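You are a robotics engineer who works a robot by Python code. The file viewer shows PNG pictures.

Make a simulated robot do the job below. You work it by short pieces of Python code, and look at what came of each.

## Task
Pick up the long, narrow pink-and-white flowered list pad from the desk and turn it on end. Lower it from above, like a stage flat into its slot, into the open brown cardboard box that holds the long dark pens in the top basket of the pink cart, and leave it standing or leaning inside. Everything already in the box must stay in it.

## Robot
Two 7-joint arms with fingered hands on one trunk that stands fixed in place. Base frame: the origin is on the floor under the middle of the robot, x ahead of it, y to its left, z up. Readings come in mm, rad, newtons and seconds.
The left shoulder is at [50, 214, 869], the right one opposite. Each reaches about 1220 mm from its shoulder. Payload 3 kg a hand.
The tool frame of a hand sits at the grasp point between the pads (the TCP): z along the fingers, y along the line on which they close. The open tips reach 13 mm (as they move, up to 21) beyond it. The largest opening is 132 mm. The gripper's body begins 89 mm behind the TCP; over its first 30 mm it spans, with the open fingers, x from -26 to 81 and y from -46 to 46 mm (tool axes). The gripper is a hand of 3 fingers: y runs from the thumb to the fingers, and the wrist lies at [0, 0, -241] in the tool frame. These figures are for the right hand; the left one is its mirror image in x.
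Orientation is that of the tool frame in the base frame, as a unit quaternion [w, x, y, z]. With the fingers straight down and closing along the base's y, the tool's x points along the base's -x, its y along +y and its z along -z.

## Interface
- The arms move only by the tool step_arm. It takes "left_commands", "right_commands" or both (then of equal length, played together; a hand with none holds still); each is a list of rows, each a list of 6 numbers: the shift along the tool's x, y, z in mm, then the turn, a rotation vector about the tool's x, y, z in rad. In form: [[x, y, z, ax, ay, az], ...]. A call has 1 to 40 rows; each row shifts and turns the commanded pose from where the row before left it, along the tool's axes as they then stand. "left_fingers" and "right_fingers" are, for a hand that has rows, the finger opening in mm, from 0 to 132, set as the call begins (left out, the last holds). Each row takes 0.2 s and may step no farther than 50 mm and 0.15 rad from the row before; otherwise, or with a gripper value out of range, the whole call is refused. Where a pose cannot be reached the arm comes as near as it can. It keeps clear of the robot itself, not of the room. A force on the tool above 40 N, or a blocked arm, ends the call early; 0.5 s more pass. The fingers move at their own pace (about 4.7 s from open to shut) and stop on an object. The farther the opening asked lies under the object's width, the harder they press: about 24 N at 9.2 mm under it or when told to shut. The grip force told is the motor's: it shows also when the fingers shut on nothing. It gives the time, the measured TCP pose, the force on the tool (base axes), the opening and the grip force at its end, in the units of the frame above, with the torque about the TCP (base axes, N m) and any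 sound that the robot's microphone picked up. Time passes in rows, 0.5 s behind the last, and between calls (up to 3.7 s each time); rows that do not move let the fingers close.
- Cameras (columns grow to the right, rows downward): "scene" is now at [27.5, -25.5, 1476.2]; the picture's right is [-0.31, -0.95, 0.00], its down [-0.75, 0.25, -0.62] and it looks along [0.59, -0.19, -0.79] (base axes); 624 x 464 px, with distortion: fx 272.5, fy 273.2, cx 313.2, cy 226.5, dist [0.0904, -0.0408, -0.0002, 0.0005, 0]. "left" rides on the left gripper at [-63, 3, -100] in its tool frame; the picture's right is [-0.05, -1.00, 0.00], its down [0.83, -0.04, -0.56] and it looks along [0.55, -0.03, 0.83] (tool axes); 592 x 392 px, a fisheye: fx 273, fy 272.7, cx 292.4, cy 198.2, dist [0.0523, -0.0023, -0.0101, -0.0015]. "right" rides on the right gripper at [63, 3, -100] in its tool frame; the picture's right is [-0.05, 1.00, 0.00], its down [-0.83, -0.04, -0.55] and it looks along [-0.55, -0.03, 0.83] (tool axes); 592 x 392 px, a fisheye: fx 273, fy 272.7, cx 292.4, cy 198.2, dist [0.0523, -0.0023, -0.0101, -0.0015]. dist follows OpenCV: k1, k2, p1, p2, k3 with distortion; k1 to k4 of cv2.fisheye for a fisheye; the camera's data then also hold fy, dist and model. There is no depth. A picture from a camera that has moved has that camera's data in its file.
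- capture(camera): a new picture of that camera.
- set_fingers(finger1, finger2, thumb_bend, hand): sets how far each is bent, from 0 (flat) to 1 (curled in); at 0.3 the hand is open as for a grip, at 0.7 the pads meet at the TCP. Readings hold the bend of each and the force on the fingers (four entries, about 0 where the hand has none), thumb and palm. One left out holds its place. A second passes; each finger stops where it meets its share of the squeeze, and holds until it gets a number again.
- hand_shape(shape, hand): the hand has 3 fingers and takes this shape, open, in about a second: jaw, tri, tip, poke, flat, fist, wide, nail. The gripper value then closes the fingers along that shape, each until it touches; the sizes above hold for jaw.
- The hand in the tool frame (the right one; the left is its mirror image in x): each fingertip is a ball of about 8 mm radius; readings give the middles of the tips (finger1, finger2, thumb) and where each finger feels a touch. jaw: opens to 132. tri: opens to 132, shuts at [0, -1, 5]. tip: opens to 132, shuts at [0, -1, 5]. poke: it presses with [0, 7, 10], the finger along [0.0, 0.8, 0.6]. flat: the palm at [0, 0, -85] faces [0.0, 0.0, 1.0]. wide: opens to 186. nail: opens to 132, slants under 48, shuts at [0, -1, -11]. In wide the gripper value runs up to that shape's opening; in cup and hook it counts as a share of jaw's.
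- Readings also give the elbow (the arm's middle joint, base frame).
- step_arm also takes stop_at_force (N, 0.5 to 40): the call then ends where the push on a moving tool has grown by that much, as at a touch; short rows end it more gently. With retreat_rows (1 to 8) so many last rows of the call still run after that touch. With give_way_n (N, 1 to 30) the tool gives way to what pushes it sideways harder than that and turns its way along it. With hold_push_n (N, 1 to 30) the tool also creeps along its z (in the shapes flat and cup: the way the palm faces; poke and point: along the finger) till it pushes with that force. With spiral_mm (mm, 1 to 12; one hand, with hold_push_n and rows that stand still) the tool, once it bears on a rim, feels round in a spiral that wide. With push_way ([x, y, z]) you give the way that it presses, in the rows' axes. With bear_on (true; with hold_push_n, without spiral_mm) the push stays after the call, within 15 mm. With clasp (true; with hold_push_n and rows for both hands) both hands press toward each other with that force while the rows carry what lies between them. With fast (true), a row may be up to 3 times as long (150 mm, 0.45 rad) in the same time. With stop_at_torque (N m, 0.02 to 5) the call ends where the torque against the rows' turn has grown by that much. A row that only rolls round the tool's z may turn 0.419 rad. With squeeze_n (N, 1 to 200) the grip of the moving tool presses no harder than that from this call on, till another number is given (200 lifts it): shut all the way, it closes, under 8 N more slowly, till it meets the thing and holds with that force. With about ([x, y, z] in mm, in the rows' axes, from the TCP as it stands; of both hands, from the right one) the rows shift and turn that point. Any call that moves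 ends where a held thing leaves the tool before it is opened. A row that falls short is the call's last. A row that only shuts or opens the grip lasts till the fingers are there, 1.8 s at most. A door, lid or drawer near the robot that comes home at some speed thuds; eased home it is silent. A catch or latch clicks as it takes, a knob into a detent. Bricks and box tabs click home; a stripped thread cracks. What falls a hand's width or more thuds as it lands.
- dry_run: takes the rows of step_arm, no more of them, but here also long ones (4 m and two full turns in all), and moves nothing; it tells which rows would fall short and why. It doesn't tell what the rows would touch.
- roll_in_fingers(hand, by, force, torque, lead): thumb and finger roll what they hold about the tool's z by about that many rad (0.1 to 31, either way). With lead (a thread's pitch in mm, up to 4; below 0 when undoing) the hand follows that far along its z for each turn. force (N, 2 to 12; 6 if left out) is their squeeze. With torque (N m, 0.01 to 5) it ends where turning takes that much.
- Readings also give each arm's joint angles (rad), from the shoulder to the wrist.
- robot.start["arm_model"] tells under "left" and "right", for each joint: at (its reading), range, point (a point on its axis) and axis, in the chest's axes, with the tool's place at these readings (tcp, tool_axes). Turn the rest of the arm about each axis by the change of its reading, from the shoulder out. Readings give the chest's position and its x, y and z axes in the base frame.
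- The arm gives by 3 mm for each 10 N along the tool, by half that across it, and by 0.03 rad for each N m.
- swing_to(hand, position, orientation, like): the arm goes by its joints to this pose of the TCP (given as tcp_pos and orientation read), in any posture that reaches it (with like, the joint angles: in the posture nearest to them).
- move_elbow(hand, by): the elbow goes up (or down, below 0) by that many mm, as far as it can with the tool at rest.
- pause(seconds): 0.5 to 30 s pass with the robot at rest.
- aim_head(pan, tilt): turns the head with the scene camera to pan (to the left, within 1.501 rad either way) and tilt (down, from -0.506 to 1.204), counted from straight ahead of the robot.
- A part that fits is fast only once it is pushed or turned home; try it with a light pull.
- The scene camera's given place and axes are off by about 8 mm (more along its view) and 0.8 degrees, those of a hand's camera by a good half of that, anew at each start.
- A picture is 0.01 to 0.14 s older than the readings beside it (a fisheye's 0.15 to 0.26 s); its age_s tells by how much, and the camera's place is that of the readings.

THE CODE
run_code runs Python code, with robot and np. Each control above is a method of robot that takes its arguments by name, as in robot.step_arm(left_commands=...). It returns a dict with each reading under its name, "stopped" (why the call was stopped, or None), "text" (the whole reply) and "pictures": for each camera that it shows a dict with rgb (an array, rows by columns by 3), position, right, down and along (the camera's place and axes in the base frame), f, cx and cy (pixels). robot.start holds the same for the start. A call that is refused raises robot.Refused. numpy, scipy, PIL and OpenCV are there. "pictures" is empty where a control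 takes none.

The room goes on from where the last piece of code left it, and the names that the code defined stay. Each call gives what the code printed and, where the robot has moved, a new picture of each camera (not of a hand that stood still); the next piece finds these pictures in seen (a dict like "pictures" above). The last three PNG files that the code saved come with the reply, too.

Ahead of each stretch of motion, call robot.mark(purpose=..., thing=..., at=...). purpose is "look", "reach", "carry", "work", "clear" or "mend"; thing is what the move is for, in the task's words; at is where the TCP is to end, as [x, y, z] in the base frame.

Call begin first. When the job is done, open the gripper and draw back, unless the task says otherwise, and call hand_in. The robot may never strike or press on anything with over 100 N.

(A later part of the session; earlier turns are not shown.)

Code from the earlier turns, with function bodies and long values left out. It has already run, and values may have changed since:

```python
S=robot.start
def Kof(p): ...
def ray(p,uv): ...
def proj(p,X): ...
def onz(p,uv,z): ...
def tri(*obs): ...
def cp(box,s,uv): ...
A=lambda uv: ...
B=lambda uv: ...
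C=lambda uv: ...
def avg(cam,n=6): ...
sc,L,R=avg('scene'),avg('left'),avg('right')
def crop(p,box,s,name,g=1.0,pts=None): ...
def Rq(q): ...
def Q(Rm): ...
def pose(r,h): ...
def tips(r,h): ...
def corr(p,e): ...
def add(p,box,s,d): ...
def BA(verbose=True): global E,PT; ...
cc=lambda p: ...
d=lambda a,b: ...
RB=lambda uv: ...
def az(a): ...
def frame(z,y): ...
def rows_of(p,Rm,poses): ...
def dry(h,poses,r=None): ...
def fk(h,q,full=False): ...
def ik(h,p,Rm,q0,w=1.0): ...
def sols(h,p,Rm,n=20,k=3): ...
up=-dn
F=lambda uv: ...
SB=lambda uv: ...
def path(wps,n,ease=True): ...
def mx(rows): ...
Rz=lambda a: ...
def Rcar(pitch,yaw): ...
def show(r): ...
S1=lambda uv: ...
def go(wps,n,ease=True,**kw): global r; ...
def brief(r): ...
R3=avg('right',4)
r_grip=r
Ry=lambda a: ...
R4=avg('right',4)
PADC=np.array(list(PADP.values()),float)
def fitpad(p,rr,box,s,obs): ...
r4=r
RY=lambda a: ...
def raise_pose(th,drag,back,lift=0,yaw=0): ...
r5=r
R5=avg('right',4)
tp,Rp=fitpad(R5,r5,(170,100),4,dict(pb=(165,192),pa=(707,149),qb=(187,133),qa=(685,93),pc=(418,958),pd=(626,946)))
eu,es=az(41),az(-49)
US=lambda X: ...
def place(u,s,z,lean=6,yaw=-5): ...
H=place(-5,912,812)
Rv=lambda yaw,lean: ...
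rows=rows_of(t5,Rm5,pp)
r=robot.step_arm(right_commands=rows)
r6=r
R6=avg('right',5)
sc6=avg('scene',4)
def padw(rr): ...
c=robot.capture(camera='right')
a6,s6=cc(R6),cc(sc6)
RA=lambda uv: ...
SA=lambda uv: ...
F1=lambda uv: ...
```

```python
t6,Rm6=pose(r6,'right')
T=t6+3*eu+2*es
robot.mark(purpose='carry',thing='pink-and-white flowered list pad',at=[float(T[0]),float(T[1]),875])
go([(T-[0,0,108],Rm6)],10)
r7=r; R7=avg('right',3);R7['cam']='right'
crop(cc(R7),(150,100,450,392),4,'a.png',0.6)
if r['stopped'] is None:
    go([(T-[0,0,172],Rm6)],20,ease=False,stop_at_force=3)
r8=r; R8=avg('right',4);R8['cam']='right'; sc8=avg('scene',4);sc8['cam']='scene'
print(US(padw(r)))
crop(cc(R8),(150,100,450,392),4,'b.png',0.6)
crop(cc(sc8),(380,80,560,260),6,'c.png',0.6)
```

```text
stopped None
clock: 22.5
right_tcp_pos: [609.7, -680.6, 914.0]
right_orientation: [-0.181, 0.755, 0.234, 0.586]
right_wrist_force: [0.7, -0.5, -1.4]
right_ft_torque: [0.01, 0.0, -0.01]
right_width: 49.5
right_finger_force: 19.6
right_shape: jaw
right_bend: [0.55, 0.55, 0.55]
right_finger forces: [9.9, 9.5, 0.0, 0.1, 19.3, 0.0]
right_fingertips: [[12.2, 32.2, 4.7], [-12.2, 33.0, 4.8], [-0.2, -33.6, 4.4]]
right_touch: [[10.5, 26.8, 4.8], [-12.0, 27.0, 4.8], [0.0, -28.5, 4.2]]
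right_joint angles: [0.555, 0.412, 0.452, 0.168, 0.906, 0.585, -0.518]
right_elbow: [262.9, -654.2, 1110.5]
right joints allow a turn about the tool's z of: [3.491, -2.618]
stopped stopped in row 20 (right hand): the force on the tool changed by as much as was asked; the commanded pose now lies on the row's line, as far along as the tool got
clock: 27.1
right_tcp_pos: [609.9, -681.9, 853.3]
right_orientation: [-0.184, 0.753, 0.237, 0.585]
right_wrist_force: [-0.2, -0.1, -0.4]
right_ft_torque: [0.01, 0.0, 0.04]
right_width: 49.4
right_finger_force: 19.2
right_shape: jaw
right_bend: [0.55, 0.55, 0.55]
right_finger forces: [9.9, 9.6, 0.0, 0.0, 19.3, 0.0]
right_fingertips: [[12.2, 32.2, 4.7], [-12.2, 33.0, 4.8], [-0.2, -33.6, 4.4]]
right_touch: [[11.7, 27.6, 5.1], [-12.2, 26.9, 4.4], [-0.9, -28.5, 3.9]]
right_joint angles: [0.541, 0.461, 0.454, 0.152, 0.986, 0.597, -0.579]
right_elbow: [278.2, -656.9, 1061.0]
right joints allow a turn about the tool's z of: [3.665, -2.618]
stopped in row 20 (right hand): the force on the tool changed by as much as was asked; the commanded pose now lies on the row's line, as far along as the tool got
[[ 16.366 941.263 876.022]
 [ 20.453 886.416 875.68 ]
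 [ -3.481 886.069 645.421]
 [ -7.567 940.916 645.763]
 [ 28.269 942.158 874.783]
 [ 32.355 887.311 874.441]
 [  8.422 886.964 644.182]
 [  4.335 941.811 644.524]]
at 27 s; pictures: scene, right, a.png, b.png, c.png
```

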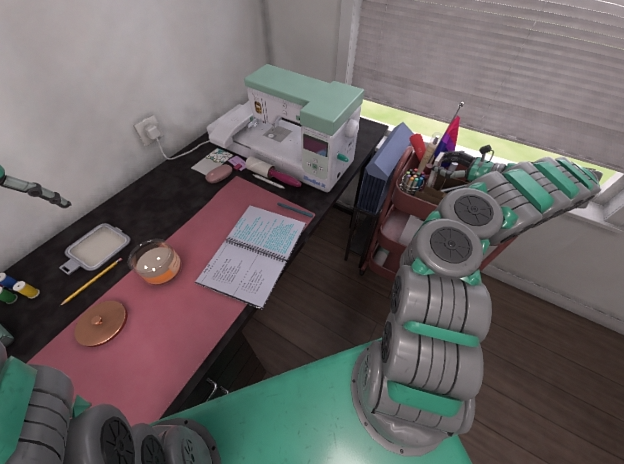

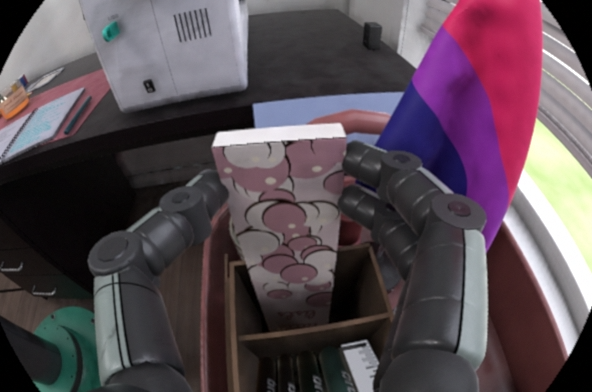

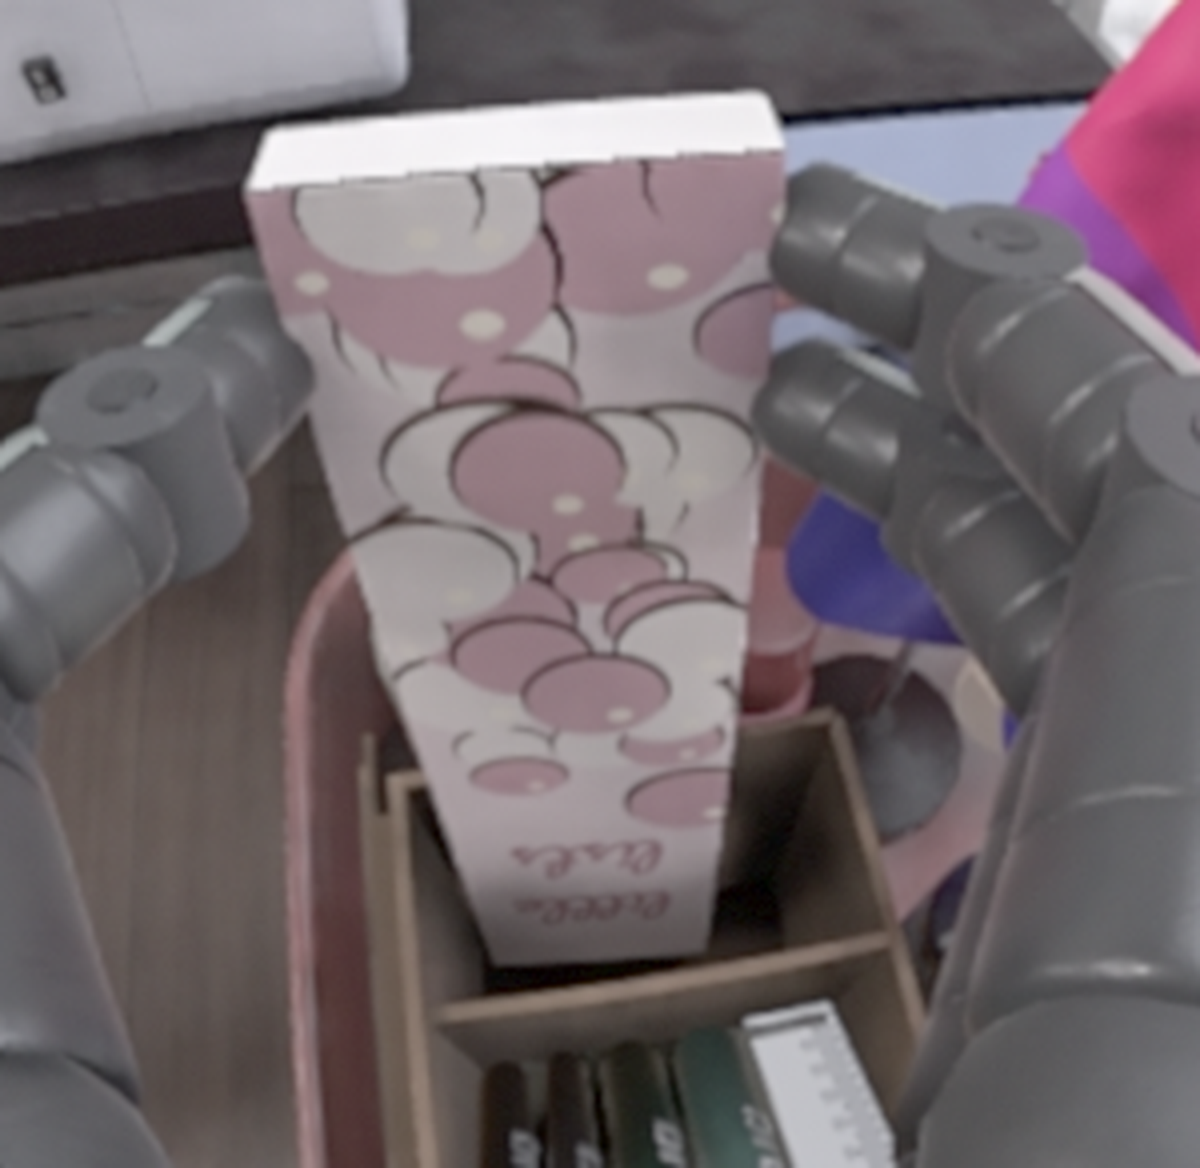

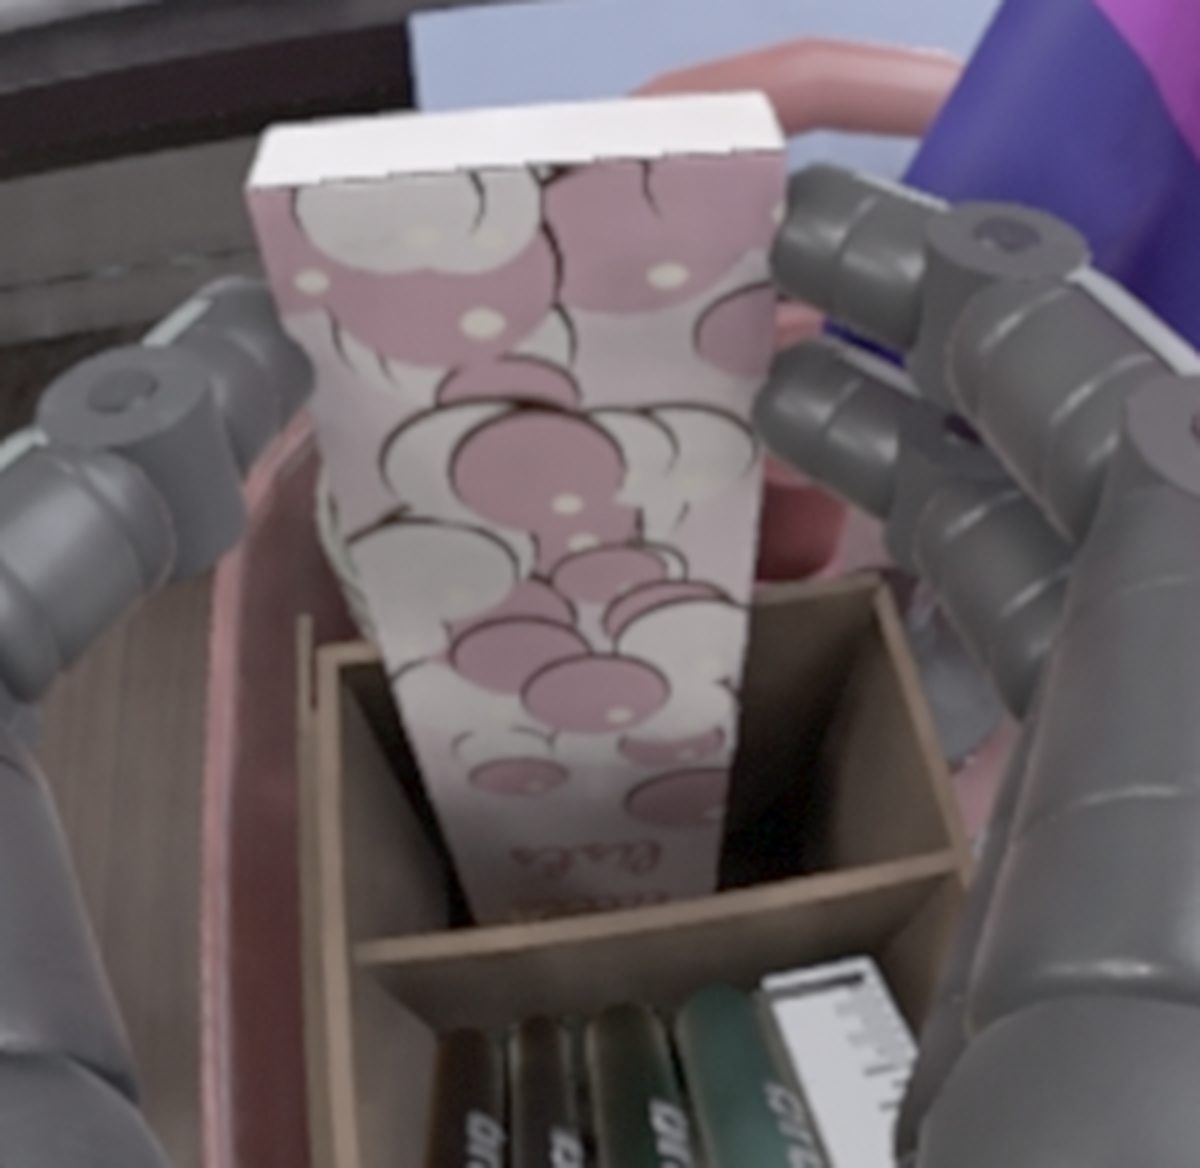

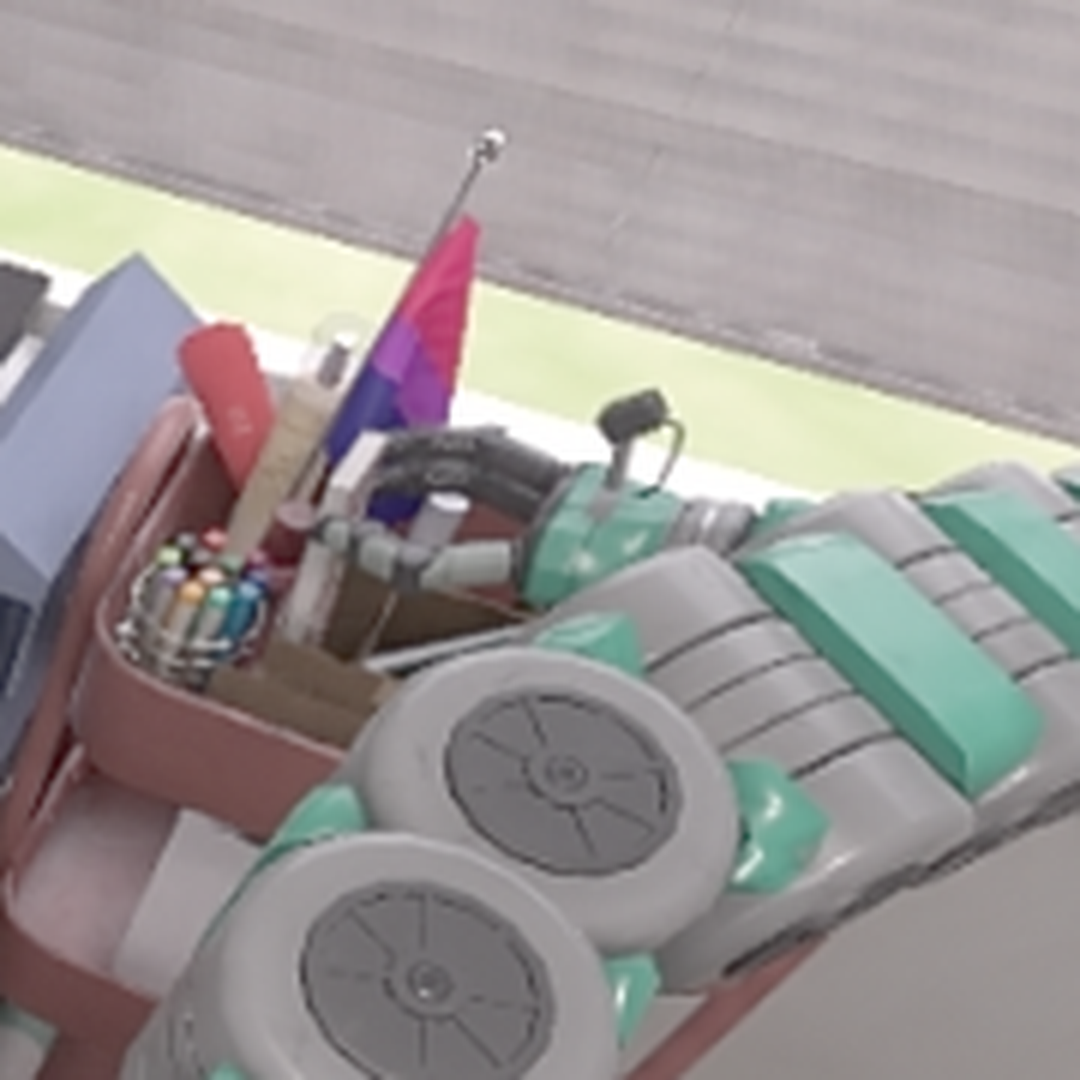

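```python
a7,a8=cc(R7),cc(R8)
for k,u6,u7,u8 in [('b2',(781,846),(832,714),(878,581)),('b3',(814,1012),(895,938),(962,862)),('b4',(486,1063),(420,1018),(340,955)),('ruler',(717,1055),(745,1016),(763,978)),('green',(686,1062),(700,1028),(715,985))]:
    X,e=tri((a6,F1(u6)),(a7,F1(u7)),(a8,F1(u8))); print(k,US(X),e)
for z in (635,645,655,665): print(US(onz(a7,F1((724,888)),z)),US(onz(a6,RA((710,442)),z)))
fl=[22*eu+s*es+z*up for s in (945,955,965) for z in (645,)]
crop(a7,(290,270,390,360),10,'a.png',0.4,fl)
crop(a6,(290,290,390,380),10,'b.png',0.4,fl)
```

```text
b2 [[ 23.973 972.332 773.   ]] [0.4, 0.8, 0.5]
b3 [[-29.508 971.818 774.1  ]] [0.8, 1.7, 0.9]
b4 [[-31.325 875.899 782.   ]] [0.3, 1.1, 0.8]
ruler [[-28.748 948.232 695.3  ]] [0.5, 1.3, 0.9]
green [[-31.263 935.578 710.5  ]] [0.1, 0.2, 0.3]
[[ 23.551 958.186 635.   ]] [[ 25.421 960.78  635.   ]]
[[ 21.065 956.934 645.   ]] [[ 23.389 959.727 645.   ]]
[[ 18.579 955.681 655.   ]] [[ 21.357 958.675 655.   ]]
[[ 16.093 954.429 665.   ]] [[ 19.325 957.622 665.   ]]
at 27 s; pictures: a.png, b.png
```

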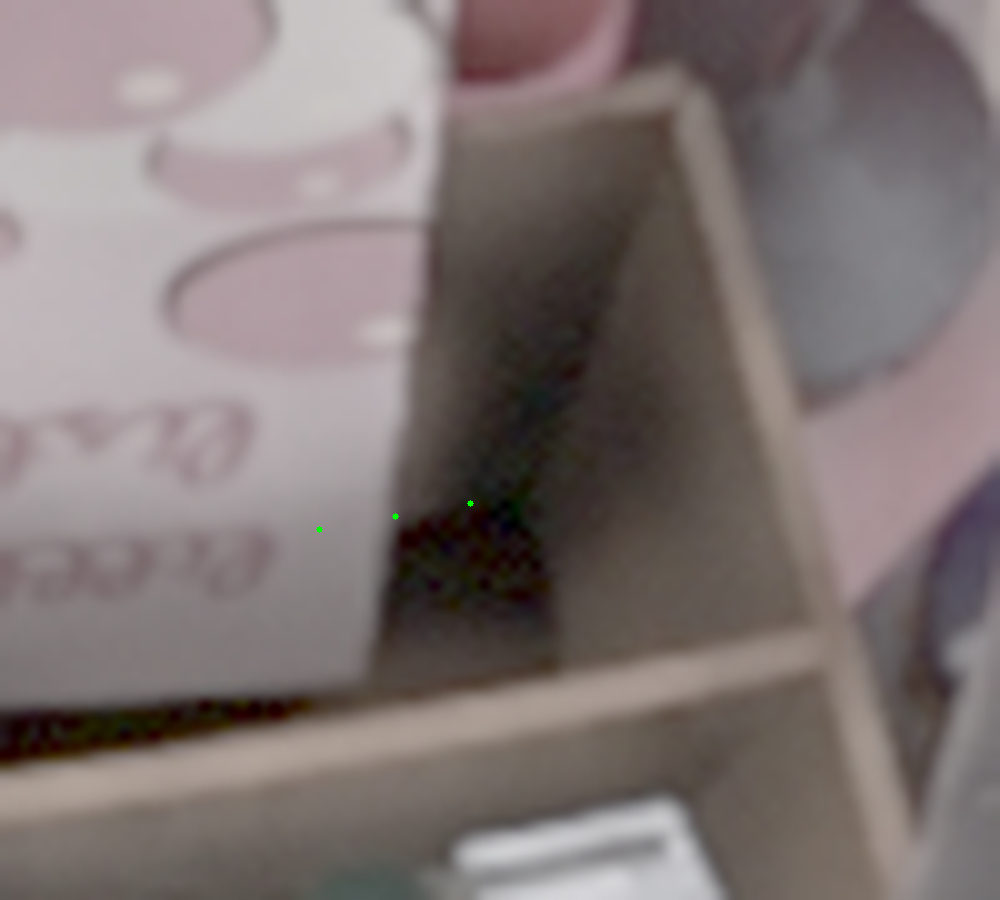

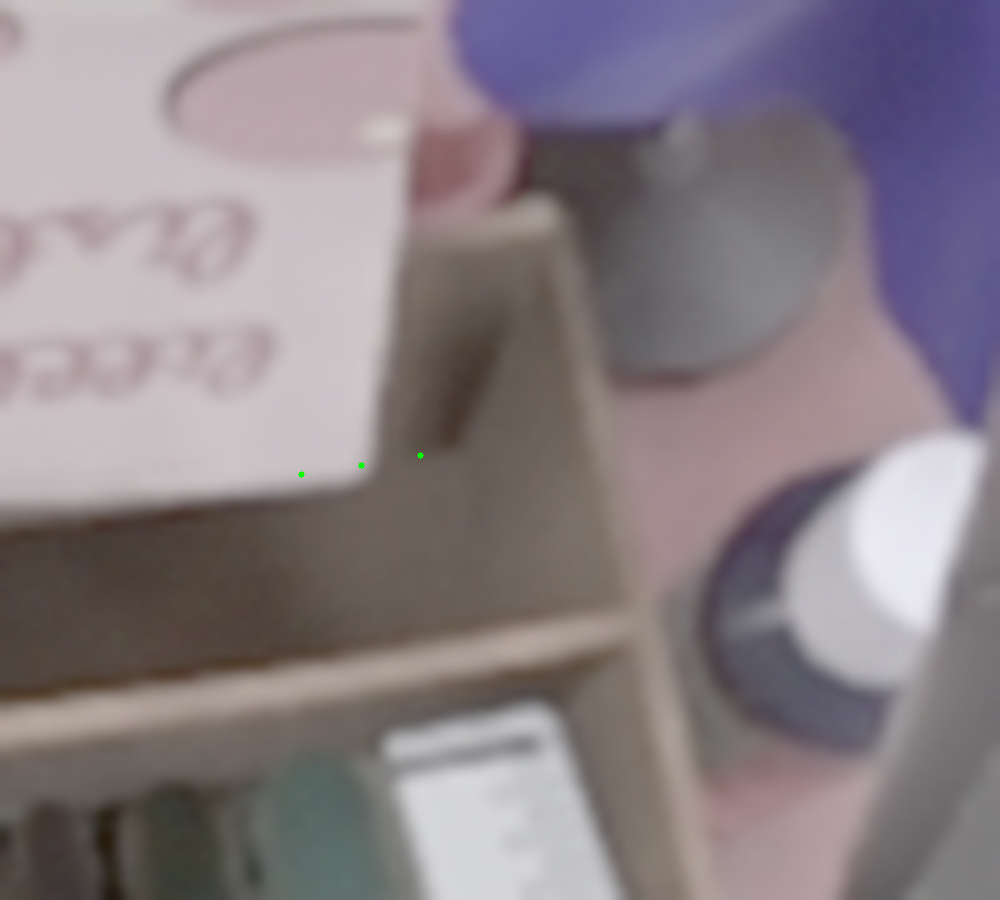

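```python
t8,Rm8=pose(r8,'right'); hz=np.r_[Rm8[:2,2],0]; hz/=np.linalg.norm(hz)
end=t8-75*hz-45*es+[0,0,135]
w=[(t8-22*hz+[0,0,18],Rm8),(t8-50*hz-12*es+[0,0,65],Rm8),(end,Rm8)]
o=robot.dry_run(right_commands=rows_of(t8,Rm8,path([(t8,Rm8)]+w,8))); print(o['text'])
if 'every row' in o['text']:
    robot.mark(purpose='clear',thing='pink-and-white flowered list pad',at=[float(v) for v in end])
    r=robot.step_arm(right_commands=[[0]*6],right_fingers=67); brief(r)
    if r['right_width']>62 and max(r['right_finger forces'])<0.6:
        go(w,8)
R9=avg('right',4);R9['cam']='right'; sc9=avg('scene',4);sc9['cam']='scene'
crop(R9,(200,150,480,392),4,'a.png',0.6)
crop(sc9,(380,100,540,260),7,'b.png',0.6)
```

```text
every row is in reach
right fingertips at the last pose, as now bent (base frame): [[544.0, -713.0, 999.0], [540.0, -717.0, 976.0], [503.0, -661.0, 988.0]]
stopped None
clock: 28.3
right_tcp_pos: [608.8, -682.4, 854.6]
right_orientation: [-0.184, 0.753, 0.237, 0.585]
right_wrist_force: [-0.1, 0.5, 0.9]
right_mean force: [0.06, -0.03, 0.26]
right_ft_torque: [-0.03, -0.03, 0.02]
right_width: 66.7
right_finger_force: 0.0
right_shape: jaw
right_bend: [0.5, 0.5, 0.5]
right_finger forces: [0.1, 0.0, 0.0, 0.1, 0.1, 0.0]
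right_fingertips: [[12.0, 41.0, 4.7], [-12.1, 40.8, 6.0], [-0.1, -41.9, 4.5]]
right_joint angles: [0.541, 0.459, 0.456, 0.152, 0.983, 0.597, -0.583]
right_elbow: [276.8, -659.9, 1062.4]
right joints allow a turn about the tool's z of: [3.665, -2.618]
stopped None
clock: 30.3
right_tcp_pos: [520.5, -693.2, 987.4]
right_orientation: [-0.184, 0.754, 0.238, 0.584]
right_wrist_force: [0.2, 0.3, 0.1]
right_ft_torque: [-0.01, -0.02, 0.03]
right_width: 66.9
right_finger_force: 0.1
right_shape: jaw
right_bend: [0.5, 0.5, 0.5]
right_finger forces: [0.0, 0.1, 0.0, 0.0, 0.0, 0.0]
right_fingertips: [[12.0, 41.0, 4.7], [-12.2, 42.2, 6.0], [-0.1, -41.9, 4.5]]
right_joint angles: [0.799, 0.335, 0.391, 0.227, 0.759, 0.585, -0.524]
right_elbow: [176.9, -664.7, 1187.9]
right joints allow a turn about the tool's z of: [3.491, -2.618]
at 30 s; pictures: scene, right, a.png, b.png
```

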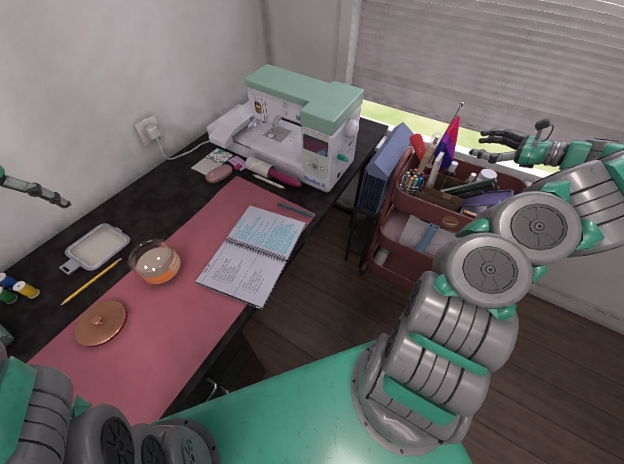

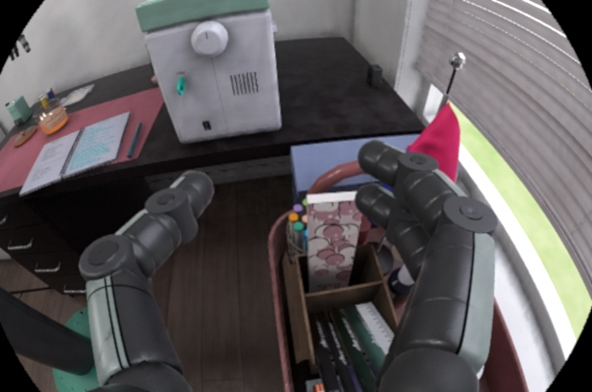

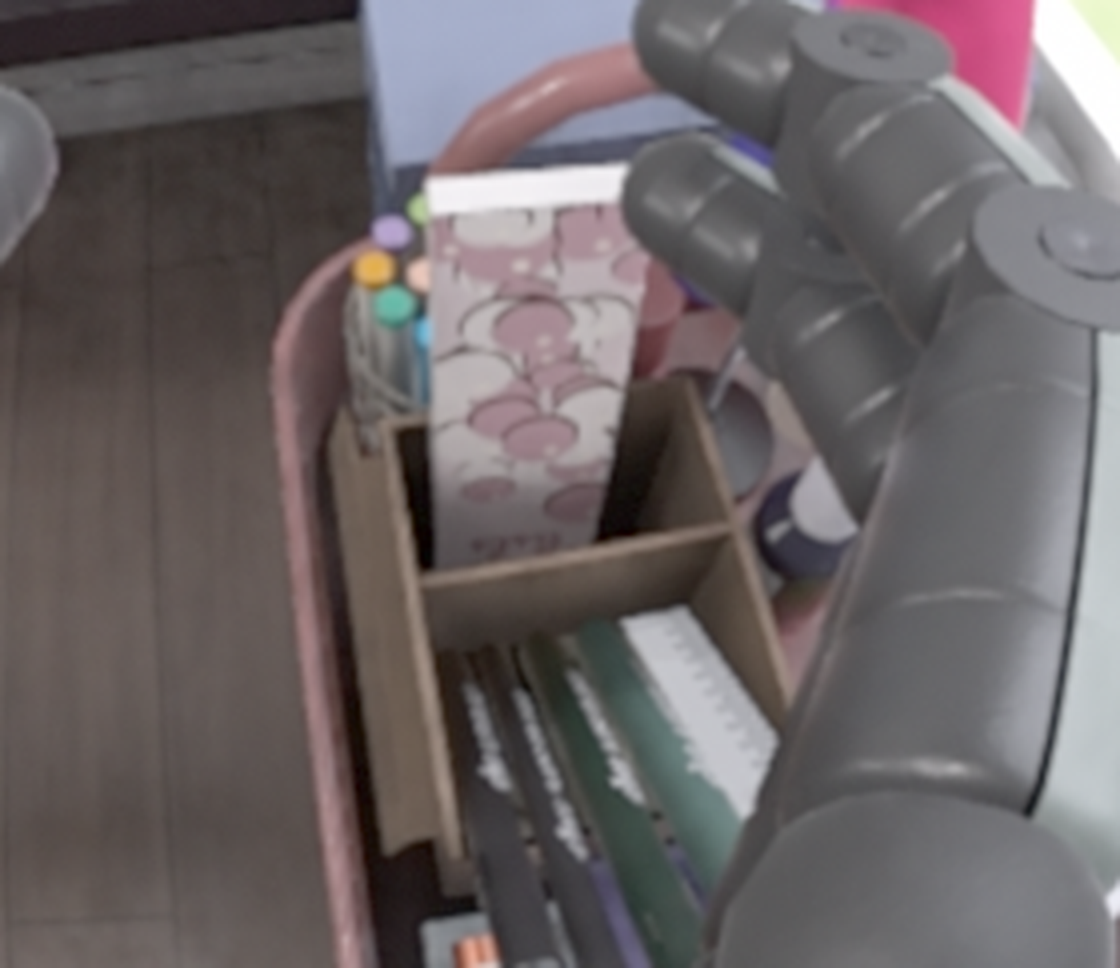

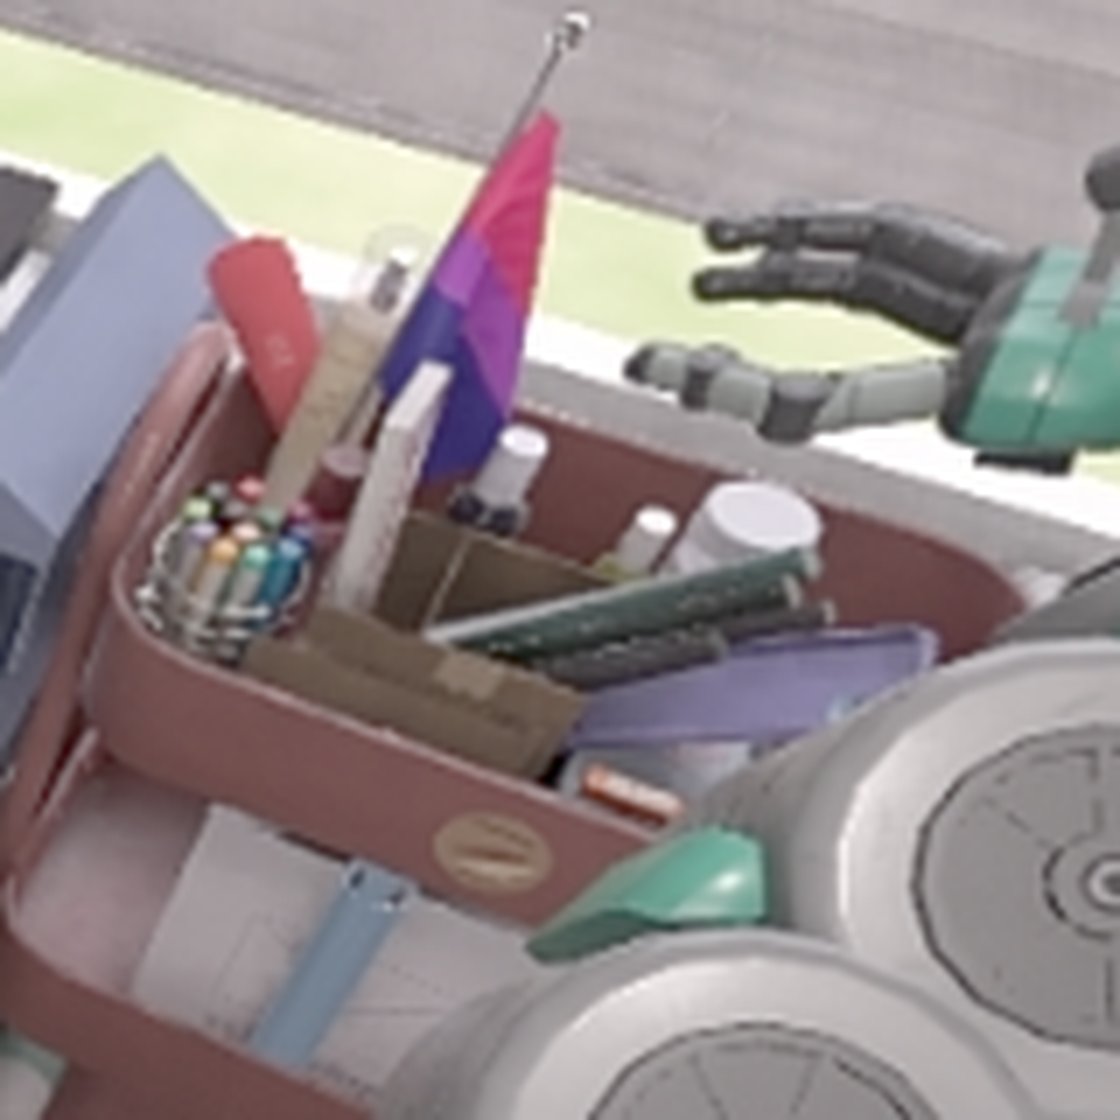

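Request:
hand_in()

```text
Handed in.
```

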